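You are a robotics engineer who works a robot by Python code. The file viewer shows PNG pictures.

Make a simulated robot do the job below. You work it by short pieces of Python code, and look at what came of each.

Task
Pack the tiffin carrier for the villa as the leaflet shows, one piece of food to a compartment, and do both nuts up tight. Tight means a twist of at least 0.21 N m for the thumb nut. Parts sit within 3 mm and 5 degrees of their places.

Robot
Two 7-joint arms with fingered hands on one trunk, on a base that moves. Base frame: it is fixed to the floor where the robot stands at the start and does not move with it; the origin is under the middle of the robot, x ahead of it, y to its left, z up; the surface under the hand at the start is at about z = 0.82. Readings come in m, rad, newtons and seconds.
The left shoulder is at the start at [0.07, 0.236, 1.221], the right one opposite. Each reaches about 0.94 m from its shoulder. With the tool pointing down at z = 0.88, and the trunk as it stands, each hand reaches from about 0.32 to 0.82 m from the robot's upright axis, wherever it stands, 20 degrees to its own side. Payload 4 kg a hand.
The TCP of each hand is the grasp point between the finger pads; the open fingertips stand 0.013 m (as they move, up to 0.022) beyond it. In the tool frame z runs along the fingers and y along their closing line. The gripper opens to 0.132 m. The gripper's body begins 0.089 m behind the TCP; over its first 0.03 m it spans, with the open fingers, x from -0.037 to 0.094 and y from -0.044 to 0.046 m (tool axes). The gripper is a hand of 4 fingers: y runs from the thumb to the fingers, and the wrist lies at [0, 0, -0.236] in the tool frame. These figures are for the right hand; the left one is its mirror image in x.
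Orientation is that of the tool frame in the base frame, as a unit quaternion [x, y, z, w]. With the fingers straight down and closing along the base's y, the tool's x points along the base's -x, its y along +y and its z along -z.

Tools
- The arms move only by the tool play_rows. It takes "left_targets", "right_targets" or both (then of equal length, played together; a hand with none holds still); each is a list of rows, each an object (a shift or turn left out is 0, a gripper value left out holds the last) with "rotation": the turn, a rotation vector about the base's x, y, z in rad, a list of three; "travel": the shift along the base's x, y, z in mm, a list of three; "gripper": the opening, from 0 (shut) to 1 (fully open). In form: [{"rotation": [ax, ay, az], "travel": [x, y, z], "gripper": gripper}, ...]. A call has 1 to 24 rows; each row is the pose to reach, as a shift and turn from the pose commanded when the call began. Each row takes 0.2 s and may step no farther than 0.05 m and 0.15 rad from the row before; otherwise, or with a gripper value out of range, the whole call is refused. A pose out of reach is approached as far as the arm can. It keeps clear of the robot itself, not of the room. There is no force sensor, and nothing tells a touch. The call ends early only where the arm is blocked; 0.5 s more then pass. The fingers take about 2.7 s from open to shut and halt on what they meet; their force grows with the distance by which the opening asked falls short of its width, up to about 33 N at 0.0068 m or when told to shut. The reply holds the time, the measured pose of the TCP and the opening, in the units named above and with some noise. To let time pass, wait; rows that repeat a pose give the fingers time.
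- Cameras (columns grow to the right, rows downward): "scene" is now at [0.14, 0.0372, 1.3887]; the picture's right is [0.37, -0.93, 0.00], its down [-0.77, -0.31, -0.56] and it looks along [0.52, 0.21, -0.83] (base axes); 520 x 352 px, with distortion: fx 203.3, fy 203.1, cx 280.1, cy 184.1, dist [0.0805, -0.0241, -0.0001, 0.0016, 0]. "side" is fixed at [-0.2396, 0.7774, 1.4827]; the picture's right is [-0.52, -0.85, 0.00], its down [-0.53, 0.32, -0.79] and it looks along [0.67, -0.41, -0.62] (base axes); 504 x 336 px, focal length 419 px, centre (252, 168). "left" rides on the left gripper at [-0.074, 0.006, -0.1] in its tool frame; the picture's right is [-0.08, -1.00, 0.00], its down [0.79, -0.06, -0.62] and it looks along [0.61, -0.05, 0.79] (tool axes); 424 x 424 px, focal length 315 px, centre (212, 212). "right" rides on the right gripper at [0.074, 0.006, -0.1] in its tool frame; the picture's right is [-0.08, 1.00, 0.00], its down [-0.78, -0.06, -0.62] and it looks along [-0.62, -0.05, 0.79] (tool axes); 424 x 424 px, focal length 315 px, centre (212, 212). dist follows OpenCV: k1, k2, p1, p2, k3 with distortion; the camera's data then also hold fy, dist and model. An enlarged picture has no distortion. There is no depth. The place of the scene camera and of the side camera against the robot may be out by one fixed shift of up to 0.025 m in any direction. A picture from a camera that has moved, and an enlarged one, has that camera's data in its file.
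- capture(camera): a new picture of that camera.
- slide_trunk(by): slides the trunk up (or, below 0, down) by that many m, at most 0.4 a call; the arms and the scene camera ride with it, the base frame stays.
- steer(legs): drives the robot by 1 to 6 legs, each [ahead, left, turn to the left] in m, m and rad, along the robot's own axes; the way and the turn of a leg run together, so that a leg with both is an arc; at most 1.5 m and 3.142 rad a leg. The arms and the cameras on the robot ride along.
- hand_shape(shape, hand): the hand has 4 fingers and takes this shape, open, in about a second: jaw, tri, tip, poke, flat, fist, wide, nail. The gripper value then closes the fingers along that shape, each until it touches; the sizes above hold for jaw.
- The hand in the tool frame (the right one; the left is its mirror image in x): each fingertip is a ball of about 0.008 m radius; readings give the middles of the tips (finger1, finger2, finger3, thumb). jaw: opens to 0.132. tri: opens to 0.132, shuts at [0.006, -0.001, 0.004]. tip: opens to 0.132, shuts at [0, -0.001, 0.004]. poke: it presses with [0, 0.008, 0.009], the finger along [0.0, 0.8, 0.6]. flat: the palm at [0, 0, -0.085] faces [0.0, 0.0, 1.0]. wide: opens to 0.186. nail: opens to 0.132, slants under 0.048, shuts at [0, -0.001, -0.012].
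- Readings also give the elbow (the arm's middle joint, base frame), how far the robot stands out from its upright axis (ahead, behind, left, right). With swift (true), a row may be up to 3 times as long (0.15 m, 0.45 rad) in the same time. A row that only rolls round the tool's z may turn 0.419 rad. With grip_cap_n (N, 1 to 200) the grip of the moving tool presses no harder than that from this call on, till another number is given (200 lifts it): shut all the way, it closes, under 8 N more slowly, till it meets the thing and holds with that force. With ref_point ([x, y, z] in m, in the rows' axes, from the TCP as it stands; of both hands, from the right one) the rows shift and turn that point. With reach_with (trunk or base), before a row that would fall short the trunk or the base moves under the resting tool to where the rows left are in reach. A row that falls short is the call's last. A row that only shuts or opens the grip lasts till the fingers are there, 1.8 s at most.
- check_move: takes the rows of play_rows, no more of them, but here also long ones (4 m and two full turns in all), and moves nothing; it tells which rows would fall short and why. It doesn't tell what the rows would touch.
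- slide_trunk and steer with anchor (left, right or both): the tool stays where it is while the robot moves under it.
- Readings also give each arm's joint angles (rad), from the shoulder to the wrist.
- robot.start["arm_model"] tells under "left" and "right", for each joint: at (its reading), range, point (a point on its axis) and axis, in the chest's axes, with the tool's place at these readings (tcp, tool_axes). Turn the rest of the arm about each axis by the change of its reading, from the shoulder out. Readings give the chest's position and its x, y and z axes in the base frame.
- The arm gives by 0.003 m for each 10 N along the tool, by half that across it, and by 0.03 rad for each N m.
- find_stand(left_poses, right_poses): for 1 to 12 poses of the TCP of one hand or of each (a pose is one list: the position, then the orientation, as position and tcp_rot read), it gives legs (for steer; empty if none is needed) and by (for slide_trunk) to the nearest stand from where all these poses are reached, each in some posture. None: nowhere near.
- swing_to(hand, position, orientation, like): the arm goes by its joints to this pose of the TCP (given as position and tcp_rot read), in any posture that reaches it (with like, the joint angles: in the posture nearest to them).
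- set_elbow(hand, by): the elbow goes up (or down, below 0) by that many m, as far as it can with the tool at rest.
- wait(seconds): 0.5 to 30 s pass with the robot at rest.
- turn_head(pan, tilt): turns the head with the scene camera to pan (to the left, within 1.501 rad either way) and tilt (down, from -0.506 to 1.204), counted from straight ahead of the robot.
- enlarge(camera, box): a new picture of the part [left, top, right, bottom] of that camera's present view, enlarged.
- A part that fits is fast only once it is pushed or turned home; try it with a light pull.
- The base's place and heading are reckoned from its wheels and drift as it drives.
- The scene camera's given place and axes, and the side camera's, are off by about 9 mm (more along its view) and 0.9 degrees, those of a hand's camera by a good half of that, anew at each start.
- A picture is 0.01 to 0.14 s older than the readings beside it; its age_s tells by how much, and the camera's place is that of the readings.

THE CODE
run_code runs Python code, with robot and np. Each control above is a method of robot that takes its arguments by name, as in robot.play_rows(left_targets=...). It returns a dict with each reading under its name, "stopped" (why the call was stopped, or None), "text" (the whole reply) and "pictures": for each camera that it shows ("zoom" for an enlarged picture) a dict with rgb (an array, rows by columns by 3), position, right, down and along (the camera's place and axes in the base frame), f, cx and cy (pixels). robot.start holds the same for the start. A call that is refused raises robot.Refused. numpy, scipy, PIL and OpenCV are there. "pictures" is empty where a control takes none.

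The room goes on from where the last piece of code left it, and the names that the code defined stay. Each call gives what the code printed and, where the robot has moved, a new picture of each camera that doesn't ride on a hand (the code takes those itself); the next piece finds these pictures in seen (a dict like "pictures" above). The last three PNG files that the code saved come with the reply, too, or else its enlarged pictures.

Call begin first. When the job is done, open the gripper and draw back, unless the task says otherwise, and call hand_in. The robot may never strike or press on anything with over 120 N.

Request:
begin()

```text
The code runs in /workdir/runs/start0.
time: 0.0
left_position: [0.3181, 0.4614, 1.1527]
left_tcp_rot: [0.0, 1.0, -0.001, -0.001]
left_grip_width: 0.1316
left_shape: jaw
left_fingertips: [[-0.0232, 0.0741, 0.0054], [-0.0002, 0.0748, 0.0047], [0.0234, 0.0734, 0.0046], [-0.0001, -0.0762, 0.0042]]
left_joint angles: [0.34, 2.424, -0.14, 2.155, -1.292, 0.813, -2.649]
left_elbow: [0.0109, 0.4675, 1.4739]
right_position: [0.5545, 0.0805, 1.0941]
right_tcp_rot: [0.0, 1.0, -0.001, -0.001]
right_grip_width: 0.1317
right_shape: jaw
right_fingertips: [[0.0227, 0.0741, 0.0052], [0.0, 0.0747, 0.0056], [-0.0228, 0.0743, 0.0051], [0.0, -0.0752, 0.0044]]
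right_joint angles: [2.145, -0.183, -1.93, 1.068, -1.459, 0.714, 1.189]
right_elbow: [0.3567, -0.1428, 1.394]
trunk travel left (down, up): [-0.7, 0.24]
robot x, y, heading: [0.0016, -0.0016, 0.003]
stands out: [0.607, 0.288, 0.55, 0.3]
chest position: [0.003, 0.0029, 1.2211]
chest axes: [[1.0, 0.0, -0.0027], [0.0, 1.0, -0.002], [0.0027, 0.002, 1.0]]
head pan, tilt: [0.379, 0.969]
at 0 s; pictures: scene, side
```

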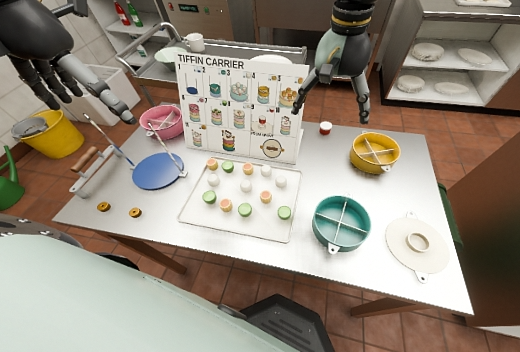

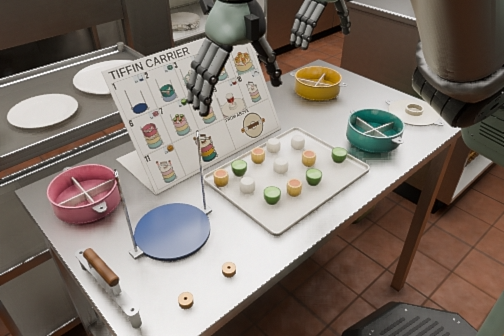

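```python
from PIL import Image
import cv2, time
def save(p,name):
    Image.fromarray(np.asarray(p['rgb']).astype(np.uint8)).save(name)
r=robot.enlarge(camera='scene',box=[170,50,310,170]); print(r['text']); save(r['pictures']['zoom'],'a.png')
r=robot.enlarge(camera='side',box=[95,30,285,200]); save(r['pictures']['zoom'],'b.png')
print(robot.start.keys())
print(robot.start['arm_model'])
```

```text
3.03 times; it has an f, cx and cy of its own
dict_keys(['stopped', 'text', 'time', 'left_position', 'left_tcp_rot', 'left_grip_width', 'left_shape', 'left_fingertips', 'left_joint angles', 'left_elbow', 'right_position', 'right_tcp_rot', 'right_grip_width', 'right_shape', 'right_fingertips', 'right_joint angles', 'right_elbow', 'trunk travel left (down, up)', 'robot x, y, heading', 'stands out', 'chest position', 'chest axes', 'head pan, tilt', 'pictures', 'arm_model'])
{'left': {'at': [0.34016, 2.42444, -0.13875, 2.15583, -1.29119, 0.81332, -2.64993], 'range': [[-1.15192, 2.96706], [-0.40143, 2.56563], [-2.56563, 2.56563], [0.03491, 2.51327], [-1.46608, 1.46608], [-2.00713, 2.00713], [-3.00197, 3.00197]], 'point': [[0.0668, 0.1598, 0.0008], [0.0668, 0.233, 0.0009], [0.0404, 0.3014, 0.075], [0.009, 0.4641, 0.2557], [0.2833, 0.4058, 0.2264], [0.3104, 0.4563, 0.1727], [0.3106, 0.4564, 0.1177]], 'axis': [[0.0, -1.0, -0.002], [0.9418, -0.0007, 0.3361], [0.2533, -0.6558, -0.7112], [0.0884, 0.7478, -0.658], [-0.3209, -0.604, -0.7295], [-0.8819, 0.4713, -0.0024], [-0.0042, -0.0027, 1.0]], 'slides': [False, False, False, False, False, False, False], 'tcp': [0.3114, 0.4569, -0.0636], 'tool_axes': [[-1.0, -0.0008, -0.0042], [-0.0008, 1.0, 0.0027], [0.0042, 0.0027, -1.0]]}, 'right': {'at': [2.14571, -0.18361, -1.92981, 1.06849, -1.45979, 0.71332, 1.18787], 'range': [[-1.15192, 2.96706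], [-0.40143, 2.56563], [-2.56563, 2.56563], [0.03491, 2.51327], [-1.46608, 1.46608], [-2.00713, 2.00713], [-3.00197, 3.00197]], 'point': [[0.0668, -0.1647, 0.0001], [0.0668, -0.238, 0.0], [0.1526, -0.2191, 0.056], [0.3544, -0.146, 0.1745], [0.4994, 0.0958, 0.1728], [0.5472, 0.0767, 0.1136], [0.5475, 0.0769, 0.0586]], 'axis': [[0.0, -1.0, -0.002], [0.546, 0.0017, -0.8378], [0.8237, 0.1815, 0.5372], [-0.5649, 0.3439, 0.75], [0.6986, -0.2844, 0.6566], [0.3739, 0.9275, 0.004], [0.0043, 0.0026, -1.0]], 'slides': [False, False, False, False, False, False, False], 'tcp': [0.5483, 0.0773, -0.1228], 'tool_axes': [[-1.0, 0.0002, -0.0043], [0.0002, 1.0, 0.0026], [0.0043, 0.0026, -1.0]]}}
at 0 s; pictures: a.png, b.png
```

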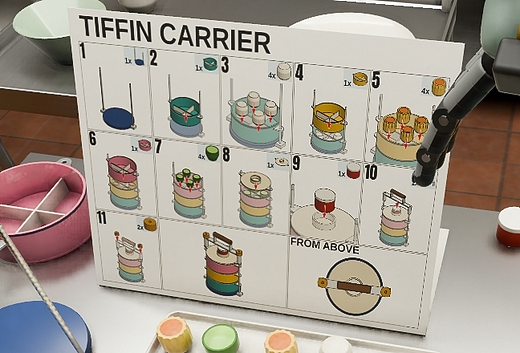

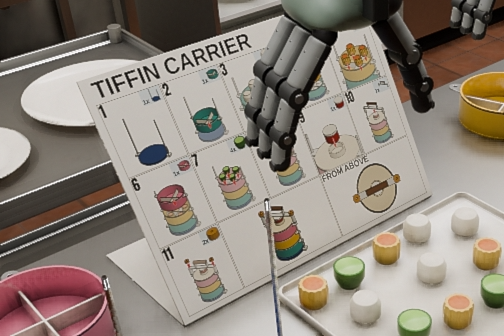

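```python
def zoom(cam,box,name):
    r=robot.enlarge(camera=cam,box=box); p=r['pictures']['zoom']; save(p,name); return p
zoom('scene',[185,55,265,110],'a.png');zoom('scene',[235,60,315,115],'b.png');zoom('scene',[185,90,265,145],'c.png')
```

```text
at 0 s; pictures: a.png, b.png, c.png
```

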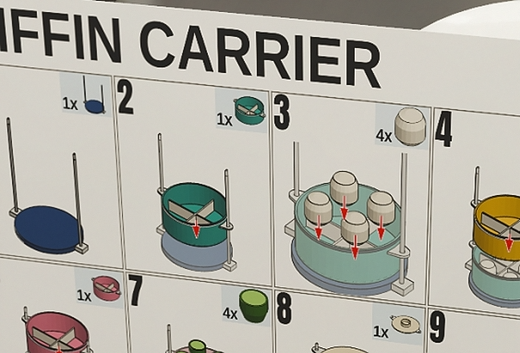

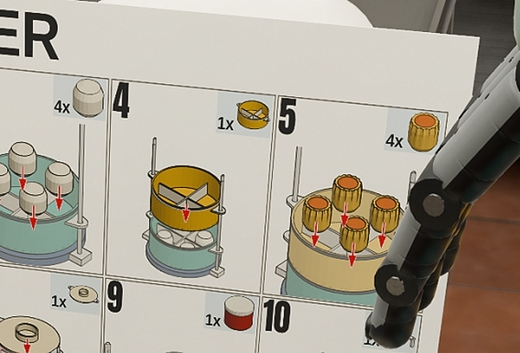

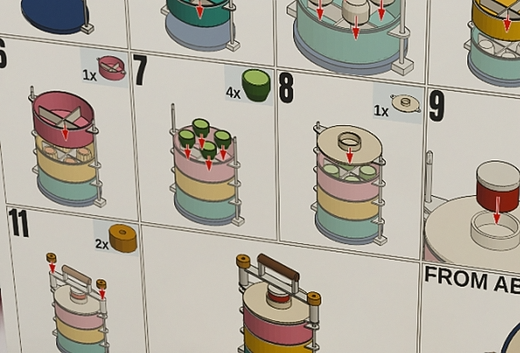

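```python
zoom('scene',[235,105,315,160],'a.png');zoom('scene',[180,115,260,170],'b.png')
a=robot.capture(camera='left')['pictures']['left'];b=robot.capture(camera='right')['pictures']['right']
Image.fromarray(np.hstack([a['rgb'],b['rgb']])).save('c.png')
print({k:v for k,v in a.items() if k!='rgb'})
print({k:v for k,v in robot.start['pictures']['scene'].items() if k!='rgb'})
```

```text
{'position': array([0.3919, 0.4674, 1.2517]), 'right': array([ 7.830e-02, -9.969e-01,  1.000e-04]), 'down': array([-0.7838, -0.0615,  0.618 ]), 'along': array([-0.6161, -0.0484, -0.7862]), 'f': 315.0, 'cx': 212.0, 'cy': 212.0, 'age_s': 0.032}
{'position': array([0.14  , 0.0372, 1.3887]), 'right': array([ 3.705e-01, -9.288e-01,  9.000e-04]), 'down': array([-0.7671, -0.3065, -0.5635]), 'along': array([ 0.5237,  0.2081, -0.8261]), 'f': 203.3, 'cx': 280.1, 'cy': 184.1, 'fy': 203.1, 'dist': array([ 0.0805, -0.0241, -0.0001,  0.0016,  0.    ]), 'model': 'radial', 'age_s': 0.018}
at 0 s; pictures: a.png, b.png, c.png
```

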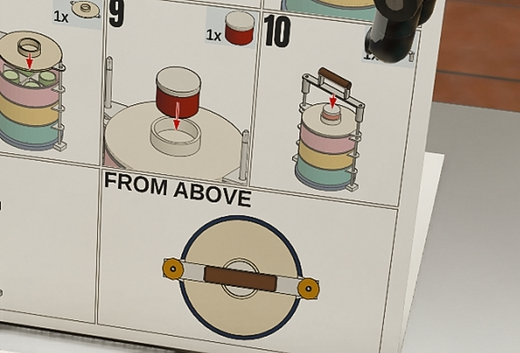

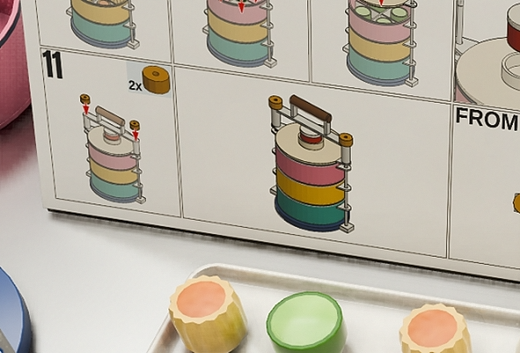

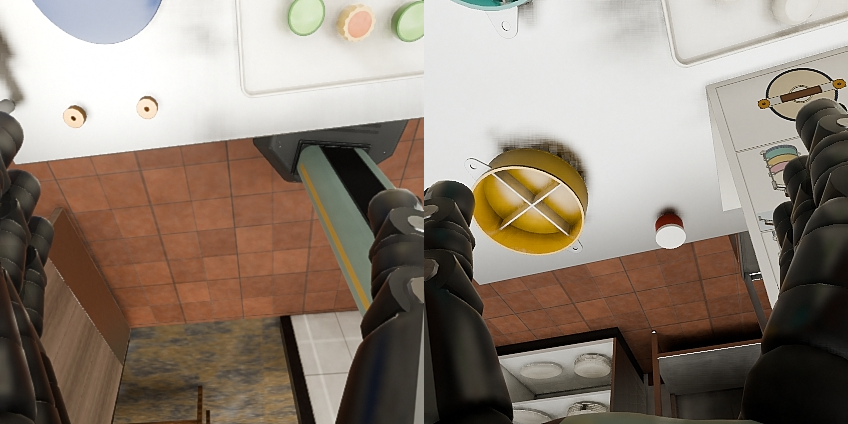

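```python
zoom('side',[40,120,240,270],'a.png');zoom('side',[60,235,250,336],'b.png');zoom('scene',[55,95,205,225],'c.png')
```

```text
at 0 s; pictures: a.png, b.png, c.png
```

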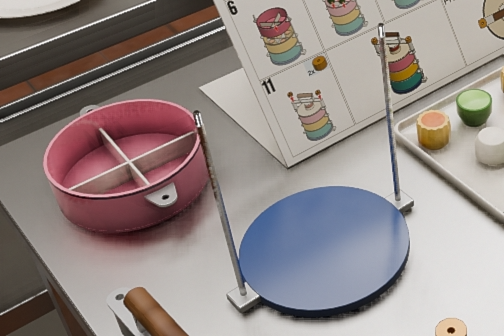

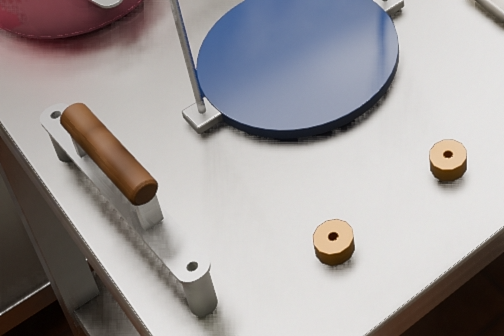

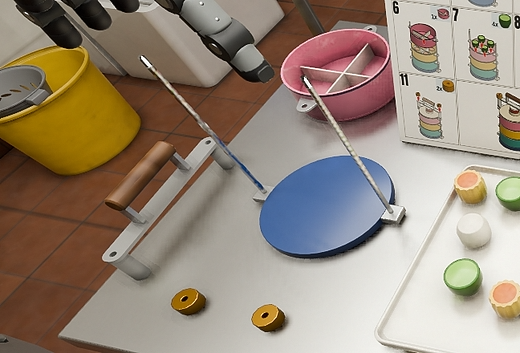

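```python
zoom('scene',[300,185,460,293],'a.png');zoom('scene',[170,150,310,245],'b.png');zoom('side',[280,50,450,170],'c.png')
```

```text
at 0 s; pictures: a.png, b.png, c.png
```

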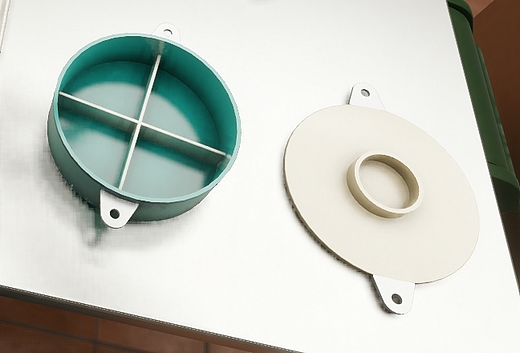

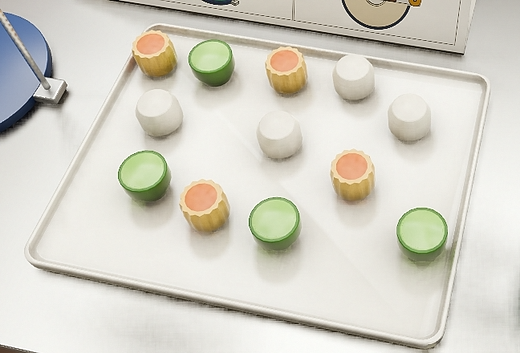

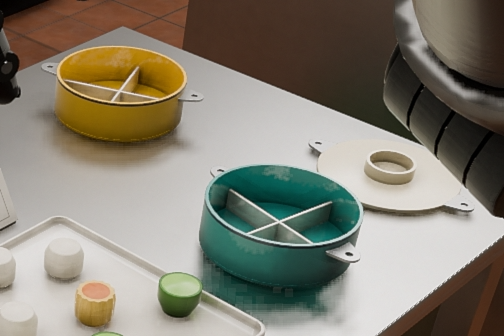

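```python
from scipy.spatial.transform import Rotation as Rot
from scipy.optimize import least_squares
np.set_printoptions(precision=4,suppress=True,linewidth=150)
def ray(p,u,v):
    fy=p.get('fy',p['f'])
    x=(u-p['cx'])/p['f']; y=(v-p['cy'])/fy
    if p.get('dist') is not None:
        K=np.array([[p['f'],0,p['cx']],[0,fy,p['cy']],[0,0,1.]])
        x,y=cv2.undistortPoints(np.array([[[u,v]]],float),K,np.array(p['dist'],float))[0,0]
    d=np.array(p['right'])*x+np.array(p['down'])*y+np.array(p['along'])
    return np.array(p['position'],float),d/np.linalg.norm(d)
def onz(p,u,v,z):
    o,d=ray(p,u,v); return o+d*(z-o[2])/d[2]
def proj(p,X):
    X=np.atleast_2d(X)-np.array(p['position'])
    x=X@np.array(p['right']);y=X@np.array(p['down']);z=X@np.array(p['along'])
    x=x/z;y=y/z
    if p.get('dist') is not None:
        k1,k2,p1,p2,k3=p['dist'];r2=x*x+y*y;g=1+k1*r2+k2*r2*r2+k3*r2**3
        x,y=x*g+2*p1*x*y+p2*(r2+2*x*x),y*g+p1*(r2+2*y*y)+2*p2*x*y
    return np.stack([x*p['f']+p['cx'],y*p.get('fy',p['f'])+p['cy']],1)
def tri(obs):
    A=np.zeros((3,3));b=np.zeros(3);R=[]
    for p,u,v in obs:
        o,d=ray(p,u,v);M=np.eye(3)-np.outer(d,d);A+=M;b+=M@o;R.append((o,M))
    X=np.linalg.solve(A,b)
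    return X,[round(float(np.linalg.norm(M@(X-o))),4) for o,M in R]
def Z(cam,box): return robot.enlarge(camera=cam,box=box)['pictures']['zoom']
sA=Z('side',[40,120,240,270]);sB=Z('side',[60,235,250,336]);cA=Z('scene',[55,95,205,225])
cB=Z('scene',[300,185,460,293]);cC=Z('scene',[170,150,310,245]);sC=Z('side',[280,50,450,170])
print({k:(v if k!='rgb' else v.shape) for k,v in sA.items()})
for n,o in dict(rodLtop=[(sA,197,113),(cA,143,58)],rodRtop=[(sA,380,25),(cA,304,78)],rodLbot=[(sA,243,295),(cA,265,191)],rodRbot=[(sA,398,200),(cA,391,210)],
  nut1=[(sB,333,236),(cA,186,297)],nut2=[(sB,448,154),(cA,266,314)],hA=[(sB,192,266),(cA,113,254)],hB=[(sB,56,114),(cA,207,142)],
  tealear=[(sC,345,254),(cB,115,214)],lidear=[(sC,461,207),(cB,397,299)],lidear2=[(sC,317,146),(cB,365,93)],tealx=[(sC,277,221),(cB,139,123)]).items():
    print(n,*tri(o))
```

```text
{'position': array([-0.2396,  0.7774,  1.4827]), 'right': array([-0.5211, -0.8535,  0.    ]), 'down': array([-0.5283,  0.3225, -0.7855]), 'along': array([ 0.6704, -0.4093, -0.6189]), 'f': 939.3, 'cx': 502.9, 'cy': 107.5, 'age_s': 0.045, 'rgb': (336, 504, 3)}
rodLtop [0.3805 0.6828 1.026 ] [0.0043, 0.0043]
rodRtop [0.4132 0.5082 1.0301] [0.004, 0.004]
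rodLbot [0.3809 0.6848 0.8133] [0.0066, 0.0066]
rodRbot [0.4141 0.5084 0.8184] [0.0061, 0.0061]
nut1 [0.2214 0.6458 0.8202] [0.0078, 0.0078]
nut2 [0.2388 0.5442 0.8225] [0.0067, 0.0067]
hA [0.2289 0.7384 0.8475] [0.0071, 0.0071]
hB [0.4052 0.7815 0.8453] [0.0055, 0.0055]
tealear [ 0.3395 -0.0302  0.8528] [0.0011, 0.0011]
lidear [ 0.3748 -0.2583  0.81  ] [0.0036, 0.0036]
lidear2 [ 0.5578 -0.2303  0.8051] [0.001, 0.001]
tealx [ 0.4292 -0.0328  0.8395] [0.0006, 0.0006]
at 0 s; pictures: 020_zoom.png, 021_zoom.png, 022_zoom.png
```

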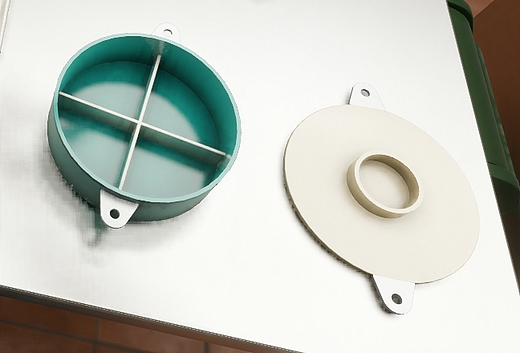

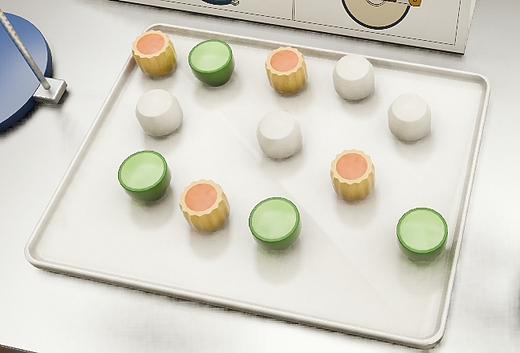

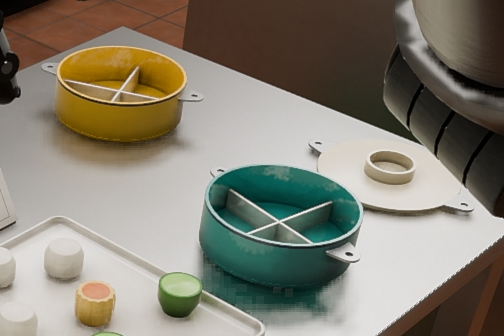

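```python
S0=robot.start['pictures']['scene'];D0=robot.start['pictures']['side']
for n,(u,v) in dict(FL=(52,218),FR=(473,314),BR=(423,134),BL=(163,101),trayFL=(177,220),trayFR=(288,243),trayBR=(302,171),trayBL=(209,156),leafL=(186,149),leafR=(295,164)).items(): print(n,onz(S0,u,v,0.815))
print('leaf top L',tri([(S0,176,53),(D0,101,72)]))
print('yellow',onz(S0,375,150,0.865),'pink',onz(S0,162,117,0.865),'jar',onz(S0,326,125,0.855))
t=time.time()
L=[]
for i in range(5):
    r=robot.wait(seconds=0.5);L.append(r['left_position']+r['left_tcp_rot'] if isinstance(r['left_position'],list) else np.r_[r['left_position'],r['left_tcp_rot']])
print(np.array(L),time.time()-t)
print(r['text'])
r=robot.capture(camera='left');print(r.keys(),r['text'])
```

```text
FL [0.1455 0.7554 0.815 ]
FR [ 0.3333 -0.3586  0.815 ]
BR [ 0.9338 -0.2513  0.815 ]
BL [0.7307 0.8454 0.815 ]
trayFL [0.2679 0.4205 0.815 ]
trayFR [0.324 0.086 0.815]
trayBR [0.5853 0.1302 0.815 ]
trayBL [0.5232 0.4752 0.815 ]
leafL [0.521  0.5739 0.815 ]
leafR [0.6067 0.1641 0.815 ]
leaf top L (array([0.6871, 0.6112, 1.0683]), [0.0011, 0.0011])
yellow [ 0.7257 -0.0818  0.865 ] pink [0.5948 0.7122 0.865 ] jar [0.8051 0.1088 0.855 ]
[[ 0.3178  0.4609  1.1526  0.      1.     -0.001  -0.001 ]
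 [ 0.3178  0.4609  1.1527  0.      1.     -0.001  -0.001 ]
 [ 0.3178  0.4609  1.1527  0.      1.     -0.001  -0.001 ]
 [ 0.3178  0.4609  1.1527  0.      1.     -0.001  -0.001 ]
 [ 0.3178  0.4609  1.1527  0.      1.     -0.001  -0.001 ]] 3.1778717041015625
time: 2.5
left_position: [0.3178, 0.4609, 1.1527]
left_tcp_rot: [0.0, 1.0, -0.001, -0.001]
left_grip_width: 0.1316
left_shape: jaw
left_fingertips: [[-0.0232, 0.0741, 0.0054], [-0.0002, 0.0748, 0.0047], [0.0234, 0.0734, 0.0046], [-0.0001, -0.0762, 0.0042]]
left_joint angles: [0.34, 2.424, -0.138, 2.157, -1.292, 0.815, -2.649]
left_elbow: [0.0109, 0.4675, 1.4739]
right_position: [0.5545, 0.0802, 1.0944]
right_tcp_rot: [0.0, 1.0, -0.001, -0.001]
right_grip_width: 0.1317
right_shape: jaw
right_fingertips: [[0.0227, 0.0741, 0.0052], [0.0, 0.0747, 0.0056], [-0.0228, 0.0743, 0.0051], [0.0, -0.0752, 0.0044]]
right_joint angles: [2.147, -0.185, -1.932, 1.066, -1.461, 0.716, 1.185]
right_elbow: [0.3567, -0.1428, 1.394]
trunk travel left (down, up): [-0.7, 0.24]
robot x, y, heading: [0.0016, -0.0016, 0.003]
stands out: [0.607, 0.288, 0.55, 0.3]
chest position: [0.003, 0.0029, 1.2211]
chest axes: [[1.0, 0.0, -0.0027], [0.0, 1.0, -0.002], [0.0027, 0.002, 1.0]]
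head pan, tilt: [0.379, 0.969]
dict_keys(['stopped', 'text', 'taken', 'pictures']) taken
at 3 s; pictures: scene, side
```

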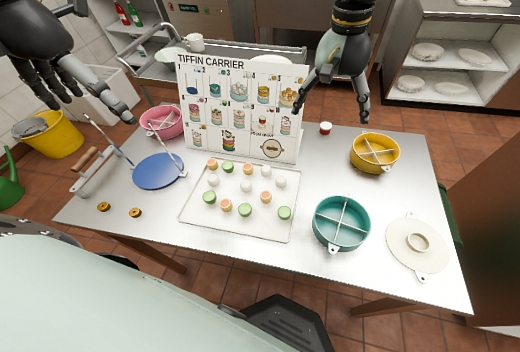

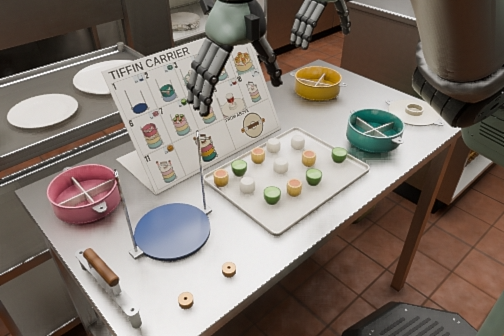

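```python
TH=np.radians(9.6)
def uv(X): return np.array([X[0]*np.cos(TH)+X[1]*np.sin(TH),-X[0]*np.sin(TH)+X[1]*np.cos(TH)])
def xy(u,v,z=None):
    a=[u*np.cos(TH)-v*np.sin(TH),u*np.sin(TH)+v*np.cos(TH)]
    return np.array(a if z is None else a+[z])
for p,u,v in [(S0,183,272),(S0,355,313),(D0,398,289),(S0,275,294)]: X=onz(p,u,v,0);print(X,uv(X))
print(onz(S0,275,294,0.25))
ST=dict(robot.start)
def upd(r):
    global ST
    if 'left_position' in r or 'right_position' in r: ST.update({k:v for k,v in r.items() if k!='pictures'})
    if r.get('stopped'): print('STOPPED:',r['stopped'])
    return r
upd(robot.wait(seconds=0.5))
def P(h): return np.array(ST[h+'_position'],float)
def Q(h): return Rot.from_quat(ST[h+'_tcp_rot'])
RD=Rot.from_quat([0,1,0,0])
def down(yaw): return Rot.from_euler('z',yaw,degrees=True)*RD
def yawof(h):
    y=Q(h).apply([0,1,0]); return np.degrees(np.arctan2(-y[0],y[1]))
def mkrows(d,rv,step=0.04,astep=0.12,g=None,nmin=1):
    n=int(max(nmin,np.ceil(np.linalg.norm(d)/step),np.ceil(np.linalg.norm(rv)/astep)))
    rows=[]
    for i in range(1,n+1):
        r={'travel':[float(a) for a in np.array(d)*1000*i/n],'rotation':[float(a) for a in np.array(rv)*i/n]}
        if g is not None: r['gripper']=float(g)
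        rows.append(r)
    return rows
def rel(h,d=(0,0,0),rv=(0,0,0),step=0.04,astep=0.12,g=None,**kw):
    d=np.array(d,float);rv=np.array(rv,float)
    n=int(max(1,np.ceil(np.linalg.norm(d)/step),np.ceil(np.linalg.norm(rv)/astep)))
    k=int(np.ceil(n/24))
    for i in range(k):
        r=upd(robot.play_rows(**{h+'_targets':mkrows(d/k,rv/k,step,astep,g)},**kw))
        if r.get('stopped'): break
    return r
def goto(h,pos=None,R=None,step=0.04,astep=0.12,g=None,**kw):
    d=np.zeros(3) if pos is None else np.array(pos,float)-P(h)
    rv=np.zeros(3) if R is None else (R*Q(h).inv()).as_rotvec()
    r=rel(h,d,rv,step,astep,g,**kw)
    e=0 if pos is None else np.linalg.norm(np.array(pos)-P(h)); ea=0 if R is None else (R*Q(h).inv()).magnitude()
    if e>0.003 or ea>0.02: print('goto err',h,round(e,4),round(ea,3), r['text'][:200] if r.get('stopped') else '')
    return r
def grip(h,g,**kw):
    r=upd(robot.play_rows(**{h+'_targets':[{'gripper':float(g)}]},**kw)); return ST[h+'_grip_width']
def chk(h,pos,R):
    d=np.array(pos,float)-P(h);rv=(R*Q(h).inv()).as_rotvec()
    return robot.check_move(**{h+'_targets':[{'travel':list(map(float,d*1000)),'rotation':list(map(float,rv))}]})['text']
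def show(h): print(h,P(h),'yaw',round(yawof(h),2),'z',Q(h).apply([0,0,1]),'w',ST[h+'_grip_width'],'q',ST[h+'_joint angles'],'elbow',ST[h+'_elbow'])
print(chk('right',[0.45,-0.1,1.2],down(0)))
print(chk('left',[0.4,0.4,1.2],down(-90)))
print(chk('left',[0.4,0.4,1.2],down(90)))
print(chk('left',[0.4,0.4,1.2],down(179)))
```

```text
[0.176  0.7049 0.    ] [0.2911 0.6656]
[ 0.3593 -0.3299  0.    ] [ 0.2993 -0.3852]
[ 0.3504 -0.2982  0.    ] [ 0.2958 -0.3525]
[0.2729 0.1222 0.    ] [0.2895 0.0749]
[0.249  0.1069 0.25  ]
every row is in reach
right fingertips at the last pose, as now bent (base frame): [[0.425, -0.026, 1.196], [0.448, -0.026, 1.196], [0.471, -0.026, 1.196], [0.448, -0.175, 1.196]]
left hand would fall short: row 1 (row 1: joint 2, 7 at its end (1 is at the shoulder); short by 0.08 m and 1.117 rad; another posture of the arm reaches the last pose; with reach_with the robot looks for a place from which the rows are in reach)
left fingertips at the last pose, as now bent (base frame): [[0.472, 0.377, 1.197], [0.472, 0.4, 1.196], [0.472, 0.423, 1.196], [0.322, 0.399, 1.197]]
every row is in reach
left fingertips at the last pose, as now bent (base frame): [[0.324, 0.422, 1.197], [0.324, 0.399, 1.196], [0.324, 0.376, 1.196], [0.474, 0.4, 1.197]]
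every row is in reach
left fingertips at the last pose, as now bent (base frame): [[0.374, 0.326, 1.197], [0.397, 0.325, 1.196], [0.42, 0.325, 1.196], [0.4, 0.475, 1.197]]
at 3 s; pictures: scene, side
```

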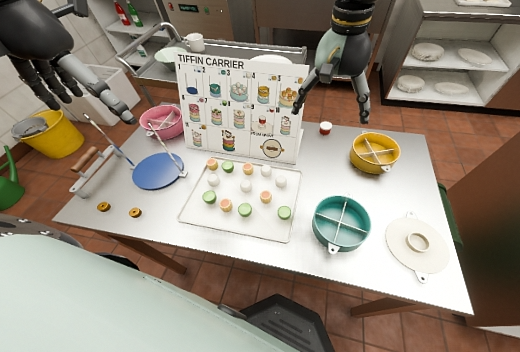

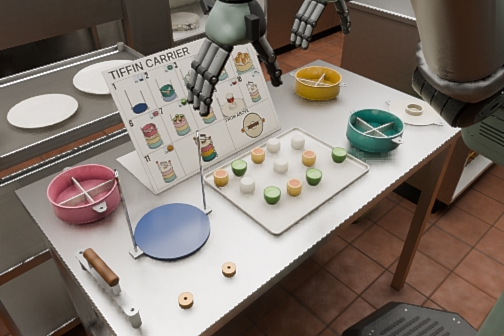

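```python
AM=robot.start['arm_model']
def fk(h,q,allp=False):
    m=AM[h];R=np.eye(3);t=np.zeros(3);pts=[]
    for i in range(7):
        a=np.array(m['axis'][i]);a=a/np.linalg.norm(a);p=np.array(m['point'][i])
        pts.append(R@p+t)
        th=q[i]-m['at'][i];K=np.array([[0,-a[2],a[1]],[a[2],0,-a[0]],[-a[1],a[0],0]])
        Ri=np.eye(3)+np.sin(th)*K+(1-np.cos(th))*K@K
        t=t+R@(p-Ri@p);R=R@Ri
    T=R@np.array(m['tcp'])+t;Rt=R@np.array(m['tool_axes']).T
    return (T,Rt,np.array(pts)) if allp else (T,Rt)
def chest(): return np.array(ST['chest position']),np.array(ST['chest axes']).T
def ik(h,pos,R,c=None,Rc=None,n=12,q0=None,seed=0):
    if c is None: c,Rc=chest()
    p=Rc.T@(np.array(pos)-c);Rm=Rc.T@R.as_matrix()
    rg=np.array(AM[h]['range']);mid=rg.mean(1);hw=(rg[:,1]-rg[:,0])/2
    def f(q):
        T,Rt=fk(h,q)
        return np.r_[(T-p)*100,Rot.from_matrix(Rt@Rm.T).as_rotvec()*30,0.1*((q-mid)/hw)**3]
    rs=np.random.RandomState(seed);out=[]
    for k in range(n):
        s=mid+hw*rs.uniform(-.7,.7,7) if (q0 is None or k>0) else np.clip(q0,rg[:,0]+1e-3,rg[:,1]-1e-3)
        r=least_squares(f,s,bounds=(rg[:,0],rg[:,1]),max_nfev=60)
        if np.linalg.norm(r.fun[:6])<0.15:
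            mg=np.min(np.minimum(r.x-rg[:,0],rg[:,1]-r.x))
            if not any(np.abs(r.x-o[1]).max()<0.3 for o in out): out.append((round(mg,2),r.x,Rc@fk(h,r.x,True)[2][3]+c))
    return sorted(out,key=lambda o:-o[0])
for h in['left','right']:
    T,Rt=fk(h,ST[h+'_joint angles']);c,Rc=chest();print(Rc@T+c,P(h))
Rc=Rot.from_euler('z',TH).as_matrix();c=xy(0,0.3,1.22)
t=time.time()
for h,nm,u,v,z,yaw in [('left','carrier',.491,.521,.86,150),('left','carrier',.491,.521,1.1,150),('right','carrier',.491,.521,.86,45),('right','carrier',.491,.521,1.1,45),('left','nut',.326,.5,.82,150),('right','teal',.418,-.104,.85,45)]:
    print(h,nm,z)
    for o in ik(h,xy(u,v,z),down(yaw+9.6),c,Rc,n=6): print('   ',o)
print(time.time()-t)
```

```text
[0.3138 0.459  1.1555] [0.3179 0.4609 1.1527]
[0.5511 0.0796 1.0971] [0.5545 0.0802 1.0944]
left carrier 0.86
    (np.float64(0.31), array([ 1.8455,  0.7013, -2.1156,  1.8956, -1.1601,  0.0883,  0.631 ]), array([0.2156, 0.7834, 1.2832]))
    (np.float64(0.01), array([-1.1167,  2.5524,  0.7472,  1.9226, -0.9288,  0.1763,  0.7092]), array([0.2238, 0.756 , 1.3333]))
left carrier 1.1
    (np.float64(0.22), array([ 2.4928,  0.5991, -2.2677,  1.8939, -1.2489,  0.6596,  0.6129]), array([0.1419, 0.7426, 1.4491]))
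    (np.float64(0.0), array([-0.6128,  2.5656,  0.8179,  1.9011, -1.1925,  0.6807,  0.6293]), array([0.1376, 0.7358, 1.458 ]))
right carrier 0.86
right carrier 1.1
left nut 0.82
    (np.float64(0.12), array([ 1.7208,  0.7813, -2.13  ,  2.3954, -1.1731, -0.2476,  1.0094]), array([0.2005, 0.8034, 1.2453]))
    (np.float64(0.0), array([-1.1519,  2.5525,  0.6526,  2.4057, -0.8474, -0.2083,  1.0482]), array([0.2268, 0.7585, 1.3211]))
right teal 0.85
    (np.float64(0.37), array([-0.7785,  2.1706,  0.2618,  2.0499, -0.8579,  0.1149,  0.0515]), array([ 0.2641, -0.1788,  1.3428]))
    (np.float64(0.21), array([ 2.0224, -0.1953,  2.3166,  2.0534,  0.8072,  0.1273,  0.6205]), array([0.3632, 0.1694, 1.3524]))
    (np.float64(0.14), array([ 1.7926,  1.2734, -2.0286,  2.0026, -1.3241, -0.0427, -0.0762]), array([ 0.2363, -0.2256,  1.2345]))
3.6717031002044678
at 3 s; pictures: none, as the robot has not moved
```

```python
goto('right',[0.45,-0.08,1.15],None)
upd(robot.slide_trunk(by=0.1))
show('left');show('right')
sol=ik('left',[0.36,0.40,1.22],down(150),n=8)
for o in sol: print(o)
like=[o for o in sol if o[1][1]<1.57][0][1]
r=upd(robot.swing_to(hand='left',position=[0.36,0.40,1.22],orientation=list(down(150).as_quat()),like=list(map(float,like))))
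show('left');print(r['text'])
```

```text
goto err right 0.0043 0 
left [0.3172 0.4625 1.2521] yaw 0.0 z [-0.002 -0.002 -1.   ] w 0.1316 q [0.339, 2.421, -0.14, 2.154, -1.293, 0.812, -2.653] elbow [0.0128, 0.468, 1.5749]
right [ 0.4487 -0.0764  1.2469] yaw 0.0 z [-0.004 -0.002 -1.   ] w 0.1317 q [2.499, 0.36, -1.99, 1.901, -1.237, 0.796, 1.491] elbow [0.285, -0.3302, 1.5821]
(np.float64(0.21), array([ 0.1167,  2.3564,  0.0916,  2.2088, -1.1919,  0.7369,  0.2518]), array([0.0722, 0.4782, 1.5701]))
(np.float64(0.01), array([ 2.6478, -0.3946,  2.0171,  2.2253,  0.9453,  0.7846,  0.7583]), array([0.2392, 0.1271, 1.6058]))
Traceback (most recent call last):
  File "code10", line 8, in <module>
    r=upd(robot.swing_to(hand='left',position=[0.36,0.40,1.22],orientation=list(down(150).as_quat()),like=list(map(float,like))))
          ~~~~~~~~~~~~~~^^^^^^^^^^^^^^^^^^^^^^^^^^^^^^^^^^^^^^^^^^^^^^^^^^^^^^^^^^^^^^^^^^^^^^^^^^^^^^^^^^^^^^^^^^^^^^^^^^^^^^^^
Refused: it found no way there; nothing moved
at 6 s; pictures: scene, side
```

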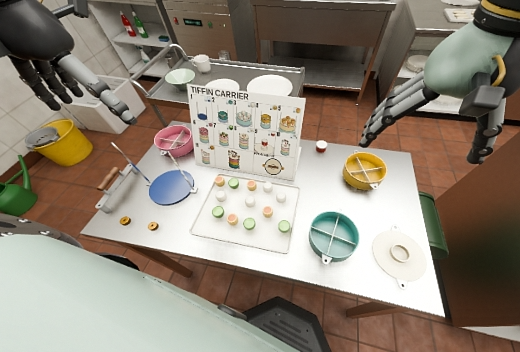

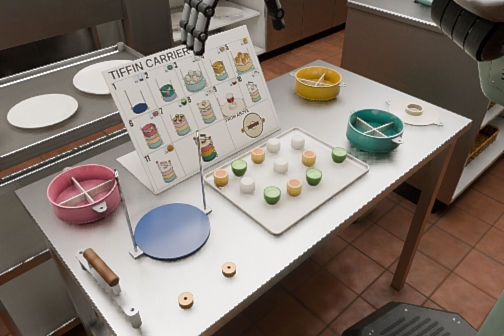

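```python
QL=np.array([2.3,0.65,-2.2,1.9,-1.2,0.5,0.6])
sol=ik('left',[0.42,0.38,1.2],down(150),n=1,q0=QL);print(sol)
r=upd(robot.swing_to(hand='left',position=[0.42,0.38,1.2],orientation=list(down(150).as_quat()),like=list(map(float,sol[0][1]))))
show('left');print(r['text'])
def cap(c): return robot.capture(camera=c)['pictures'][c]
def side_by(ps,name):
    H=max(p['rgb'].shape[0] if isinstance(p,dict) else p.shape[0] for p in ps)
    ims=[np.asarray(p['rgb'] if isinstance(p,dict) else p) for p in ps]
    Image.fromarray(np.hstack([np.pad(i,((0,H-i.shape[0]),(0,0),(0,0))) for i in ims]).astype(np.uint8)).save(name)
side_by([cap('left'),cap('right')],'a.png')
```

```text
[(np.float64(0.0), array([ 2.817 ,  0.9806, -2.5526,  2.0441, -1.4661,  0.5806,  0.25  ]), array([0.1611, 0.5136, 1.5092]))]
left [0.4194 0.3808 1.2007] yaw 149.73 z [ 0.0005  0.0019 -1.    ] w 0.1316 q [2.82, 0.99, -2.538, 2.059, -1.478, 0.579, 0.257] elbow [0.1573, 0.5162, 1.5072]
time: 12.8
left_position: [0.4194, 0.3808, 1.2007]
left_tcp_rot: [0.965, -0.261, 0.0, -0.001]
left_grip_width: 0.1316
left_shape: jaw
left_fingertips: [[-0.0232, 0.0741, 0.0054], [-0.0002, 0.0748, 0.0047], [0.0234, 0.0734, 0.0046], [-0.0001, -0.0762, 0.0042]]
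left_joint angles: [2.82, 0.99, -2.538, 2.059, -1.478, 0.579, 0.257]
left_elbow: [0.1573, 0.5162, 1.5072]
right_position: [0.4485, -0.0773, 1.2482]
right_tcp_rot: [0.0, 1.0, -0.001, -0.001]
right_grip_width: 0.1317
right_shape: jaw
right_fingertips: [[0.0227, 0.0741, 0.0052], [0.0, 0.0747, 0.0056], [-0.0228, 0.0743, 0.0051], [0.0, -0.0752, 0.0044]]
right_joint angles: [2.503, 0.358, -1.99, 1.901, -1.237, 0.796, 1.492]
right_elbow: [0.2791, -0.3317, 1.584]
trunk travel left (down, up): [-0.8, 0.14]
robot x, y, heading: [0.0016, -0.0016, 0.003]
stands out: [0.495, 0.288, 0.602, 0.4]
chest position: [0.0044, 0.0006, 1.3211]
chest axes: [[1.0, 0.0, -0.0028], [0.0, 1.0, -0.0011], [0.0028, 0.0011, 1.0]]
head pan, tilt: [0.379, 0.969]
at 13 s; pictures: scene, side, a.png
```

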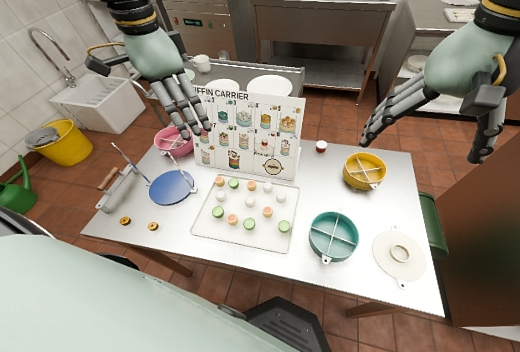

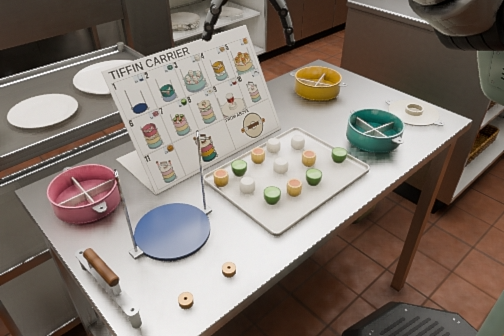

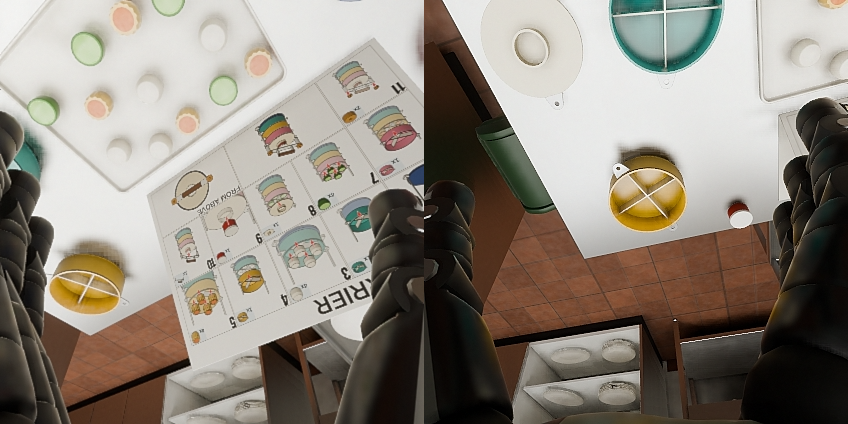

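```python
CAMT={'left':np.array([-0.074,0.006,-0.1]),'right':np.array([0.074,0.006,-0.1])}
CAMA={'left':np.array([0.61,-0.05,0.79]),'right':np.array([-0.62,-0.05,0.79])}
def tilt(yaw,pitch=0,roll=0): return down(yaw)*Rot.from_euler('y',pitch,degrees=True)*Rot.from_euler('x',roll,degrees=True)
def lookpos(h,R,tgt,d): return np.array(tgt)-R.apply(CAMA[h]/np.linalg.norm(CAMA[h]))*d-R.apply(CAMT[h])
def ok(h,pos,R): return chk(h,pos,R).startswith('every row')
LC=xy(0.695,0.27,0.945)
CAL=[]
for yaw,pi,ro,d in [(190,0,0,.36),(160,10,0,.36),(220,10,0,.36),(190,25,0,.42),(190,5,20,.38),(190,5,-20,.38),(140,20,-15,.42),(235,20,15,.42),(190,-12,0,.33),(175,15,0,.5)]:
    R=tilt(yaw,pi,ro);p=lookpos('left',R,LC,d)
    g=ok('left',p,R) and p[2]>1.085
    print(yaw,pi,ro,p,g)
    if g:
        goto('left',p,R);upd(robot.wait(seconds=0.6));c=cap('left');c['cam']='left';c['P']=P('left');CAL.append(c)
side_by(CAL[:4],'a.png');side_by(CAL[4:8],'b.png')
```

```text
190 0 0 [0.4988 0.345  1.1296] True
160 10 0 [0.4711 0.4309 1.1015] True
220 10 0 [0.5135 0.2601 1.1015] True
goto err left 0.0047 0.005 
190 25 0 [0.3835 0.3216 1.0782] False
190 5 20 [0.4835 0.2725 1.1144] True
goto err left 0.0038 0.005 
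190 5 -20 [0.459  0.4073 1.1233] True
140 20 -15 [0.4785 0.5773 1.0969] True
goto err left 0.0036 0.009 
235 20 15 [0.5598 0.1373 1.0896] True
goto err left 0.0033 0.007 
190 -12 0 [0.5523 0.3559 1.1288] True
175 15 0 [0.34   0.3893 1.1704] False
at 36 s; pictures: scene, side, a.png, b.png
```

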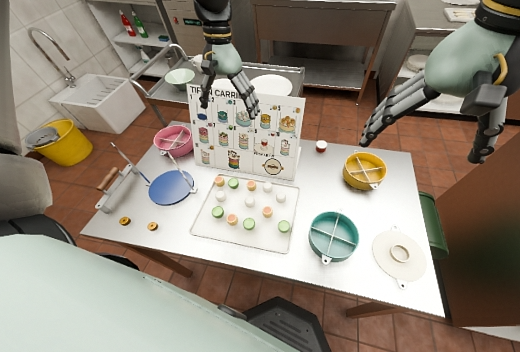

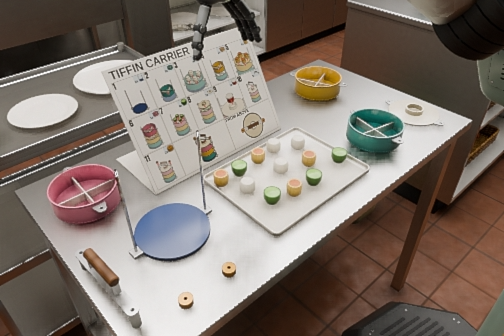

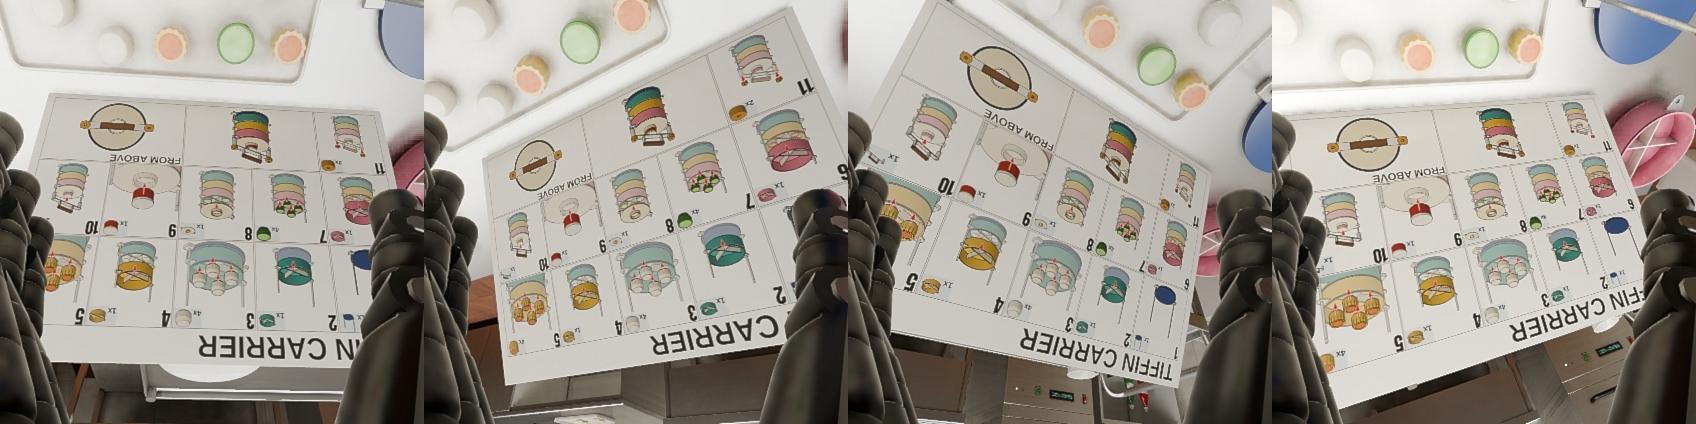

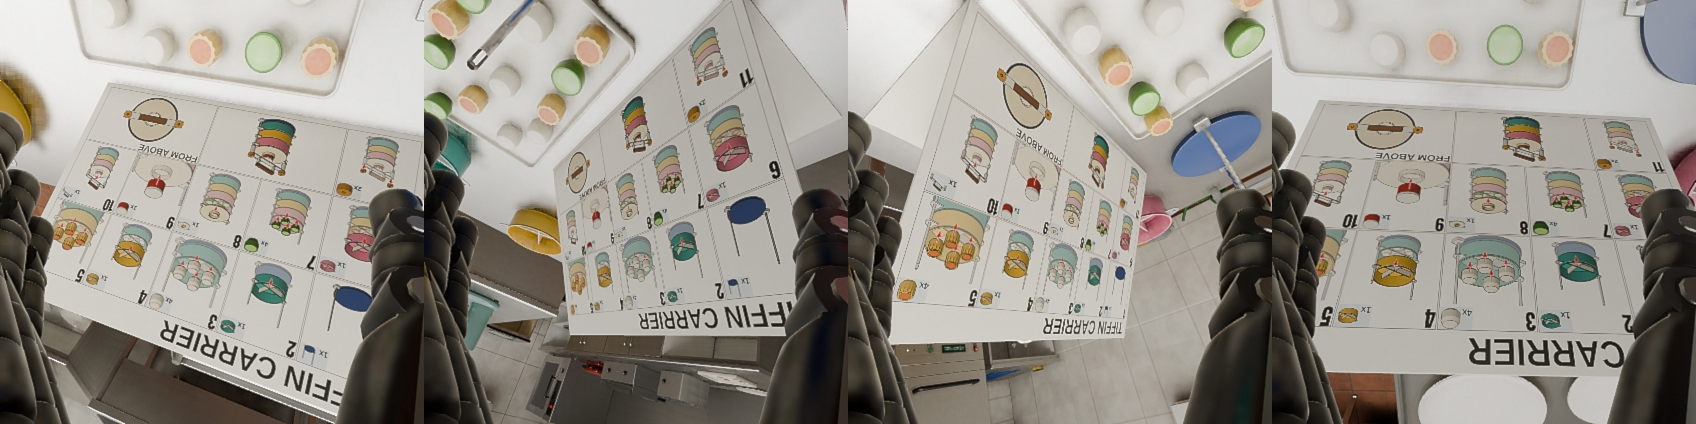

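```python
goto('left',[0.40,0.56,1.17],down(170))
LC2=xy(0.695,0.2,0.945)
for yaw,pi,ro,d in [(25,-10,0,.40),(50,-15,0,.42),(10,0,0,.36),(40,-5,20,.38),(25,-10,-20,.42),(65,-20,15,.46),(0,-15,-25,.46),(30,10,0,.36),(40,-25,0,.5)]:
    R=tilt(yaw,pi,ro);p=lookpos('right',R,LC2,d)
    g=ok('right',p,R) and p[2]>1.085
    print(yaw,pi,ro,p,g)
    if g:
        goto('right',p,R);upd(robot.wait(seconds=0.6));c=cap('right');c['cam']='right';c['P']=P('right');CAL.append(c)
side_by(CAL[8:12],'a.png');side_by(CAL[12:],'b.png')
```

```text
goto err left 0.1429 0.228 
25 -10 0 [0.4582 0.2381 1.126 ] False
50 -15 0 [0.4874 0.1402 1.1193] True
goto err right 0.0044 0.002 
10 0 0 [0.5041 0.2991 1.1278] False
40 -5 20 [0.466  0.2615 1.1125] False
25 -10 -20 [0.4793 0.1613 1.1307] True
goto err right 0.0037 0.01 
65 -20 15 [0.4567 0.0931 1.1065] True
0 -15 -25 [0.3862 0.2179 1.1265] True
30 10 0 [0.5473 0.2664 1.1508] False
40 -25 0 [0.3823 0.1115 1.1114] True
goto err right 0.0035 0.007
at 51 s; pictures: scene, side, a.png, b.png
```

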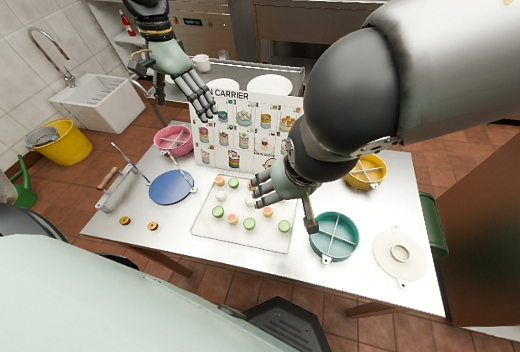

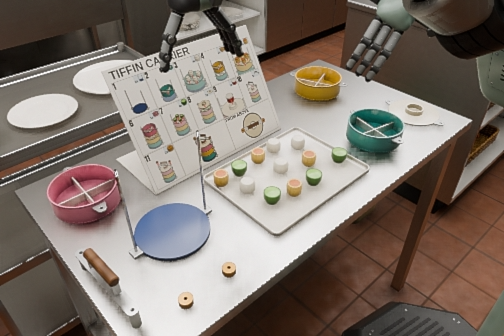

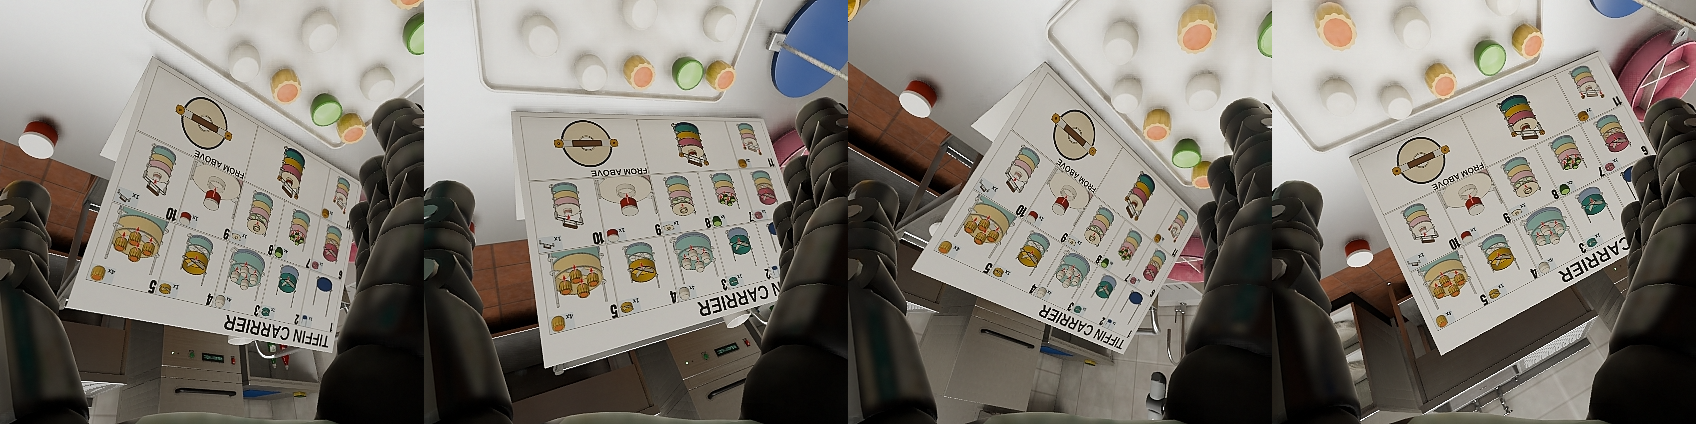

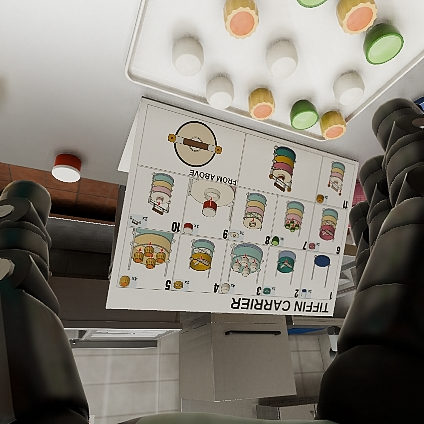

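```python
show('left');show('right')
print(chk('left',[0.40,0.56,1.17],down(170)))
print(chk('left',[0.42,0.62,1.15],down(170)))
print(chk('right',[0.45,-0.2,1.15],down(10)))
for z in (1.1,1.15,1.2):
  for o in ik('left',[0.40,0.58,z],down(170),n=8): print(z,o)
```

```text
left [0.4866 0.4494 1.1474] yaw -178.72 z [-0.1158 -0.0073 -0.9933] w 0.1317 q [2.503, 0.876, -2.578, 1.618, -1.454, 0.588, 0.475] elbow [0.2321, 0.4918, 1.4923]
right [0.3813 0.1091 1.1091] yaw 39.79 z [ 0.3177  0.2705 -0.9088] w 0.1317 q [2.279, 0.021, -1.852, 2.218, -0.909, -0.019, 1.541] elbow [0.3392, -0.2111, 1.5381]
left hand would fall short: row 1 (row 1: joint 3, 5 at its end (1 is at the shoulder); short by 0.142 m and 0.227 rad; another posture of the arm reaches the last pose; with reach_with the robot looks for a place from which the rows are in reach)
left fingertips at the last pose, as now bent (base frame): [[0.364, 0.489, 1.165], [0.386, 0.485, 1.165], [0.409, 0.481, 1.165], [0.412, 0.633, 1.166]]
left hand would fall short: row 1 (row 1: joint 3, 5 at its end (1 is at the shoulder); short by 0.183 m and 0.227 rad; another posture of the arm reaches the last pose; with reach_with the robot looks for a place from which the rows are in reach)
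left fingertips at the last pose, as now bent (base frame): [[0.384, 0.549, 1.145], [0.406, 0.545, 1.145], [0.429, 0.541, 1.145], [0.432, 0.693, 1.146]]
every row is in reach
right fingertips at the last pose, as now bent (base frame): [[0.415, -0.129, 1.148], [0.437, -0.125, 1.148], [0.46, -0.121, 1.148], [0.463, -0.272, 1.149]]
1.1 (np.float64(0.51), array([2.2461, 0.1344, 1.9545, 1.7781, 0.9557, 0.5585, 1.009 ]), array([0.3439, 0.31  , 1.5234]))
1.1 (np.float64(0.36), array([-0.1416,  2.2079, -0.2588,  1.7688, -1.0205,  0.5359,  0.139 ]), array([0.1291, 0.5187, 1.5137]))
1.15 (np.float64(0.49), array([2.3449, 0.1099, 1.9192, 1.7574, 0.9734, 0.6737, 1.0283]), array([0.323 , 0.302 , 1.5512]))
1.15 (np.float64(0.28), array([-0.0918,  2.284 , -0.2487,  1.7419, -1.076 ,  0.6378,  0.1039]), array([0.1214, 0.5024, 1.5376]))
1.2 (np.float64(0.47), array([2.4404, 0.0942, 1.897 , 1.7136, 0.997 , 0.7947, 1.0657]), array([0.2999, 0.2968, 1.5754]))
1.2 (np.float64(0.2), array([-0.0677,  2.3645, -0.2327,  1.6911, -1.133 ,  0.7465,  0.0499]), array([0.1177, 0.4834, 1.5598]))
at 51 s; pictures: scene, side
```

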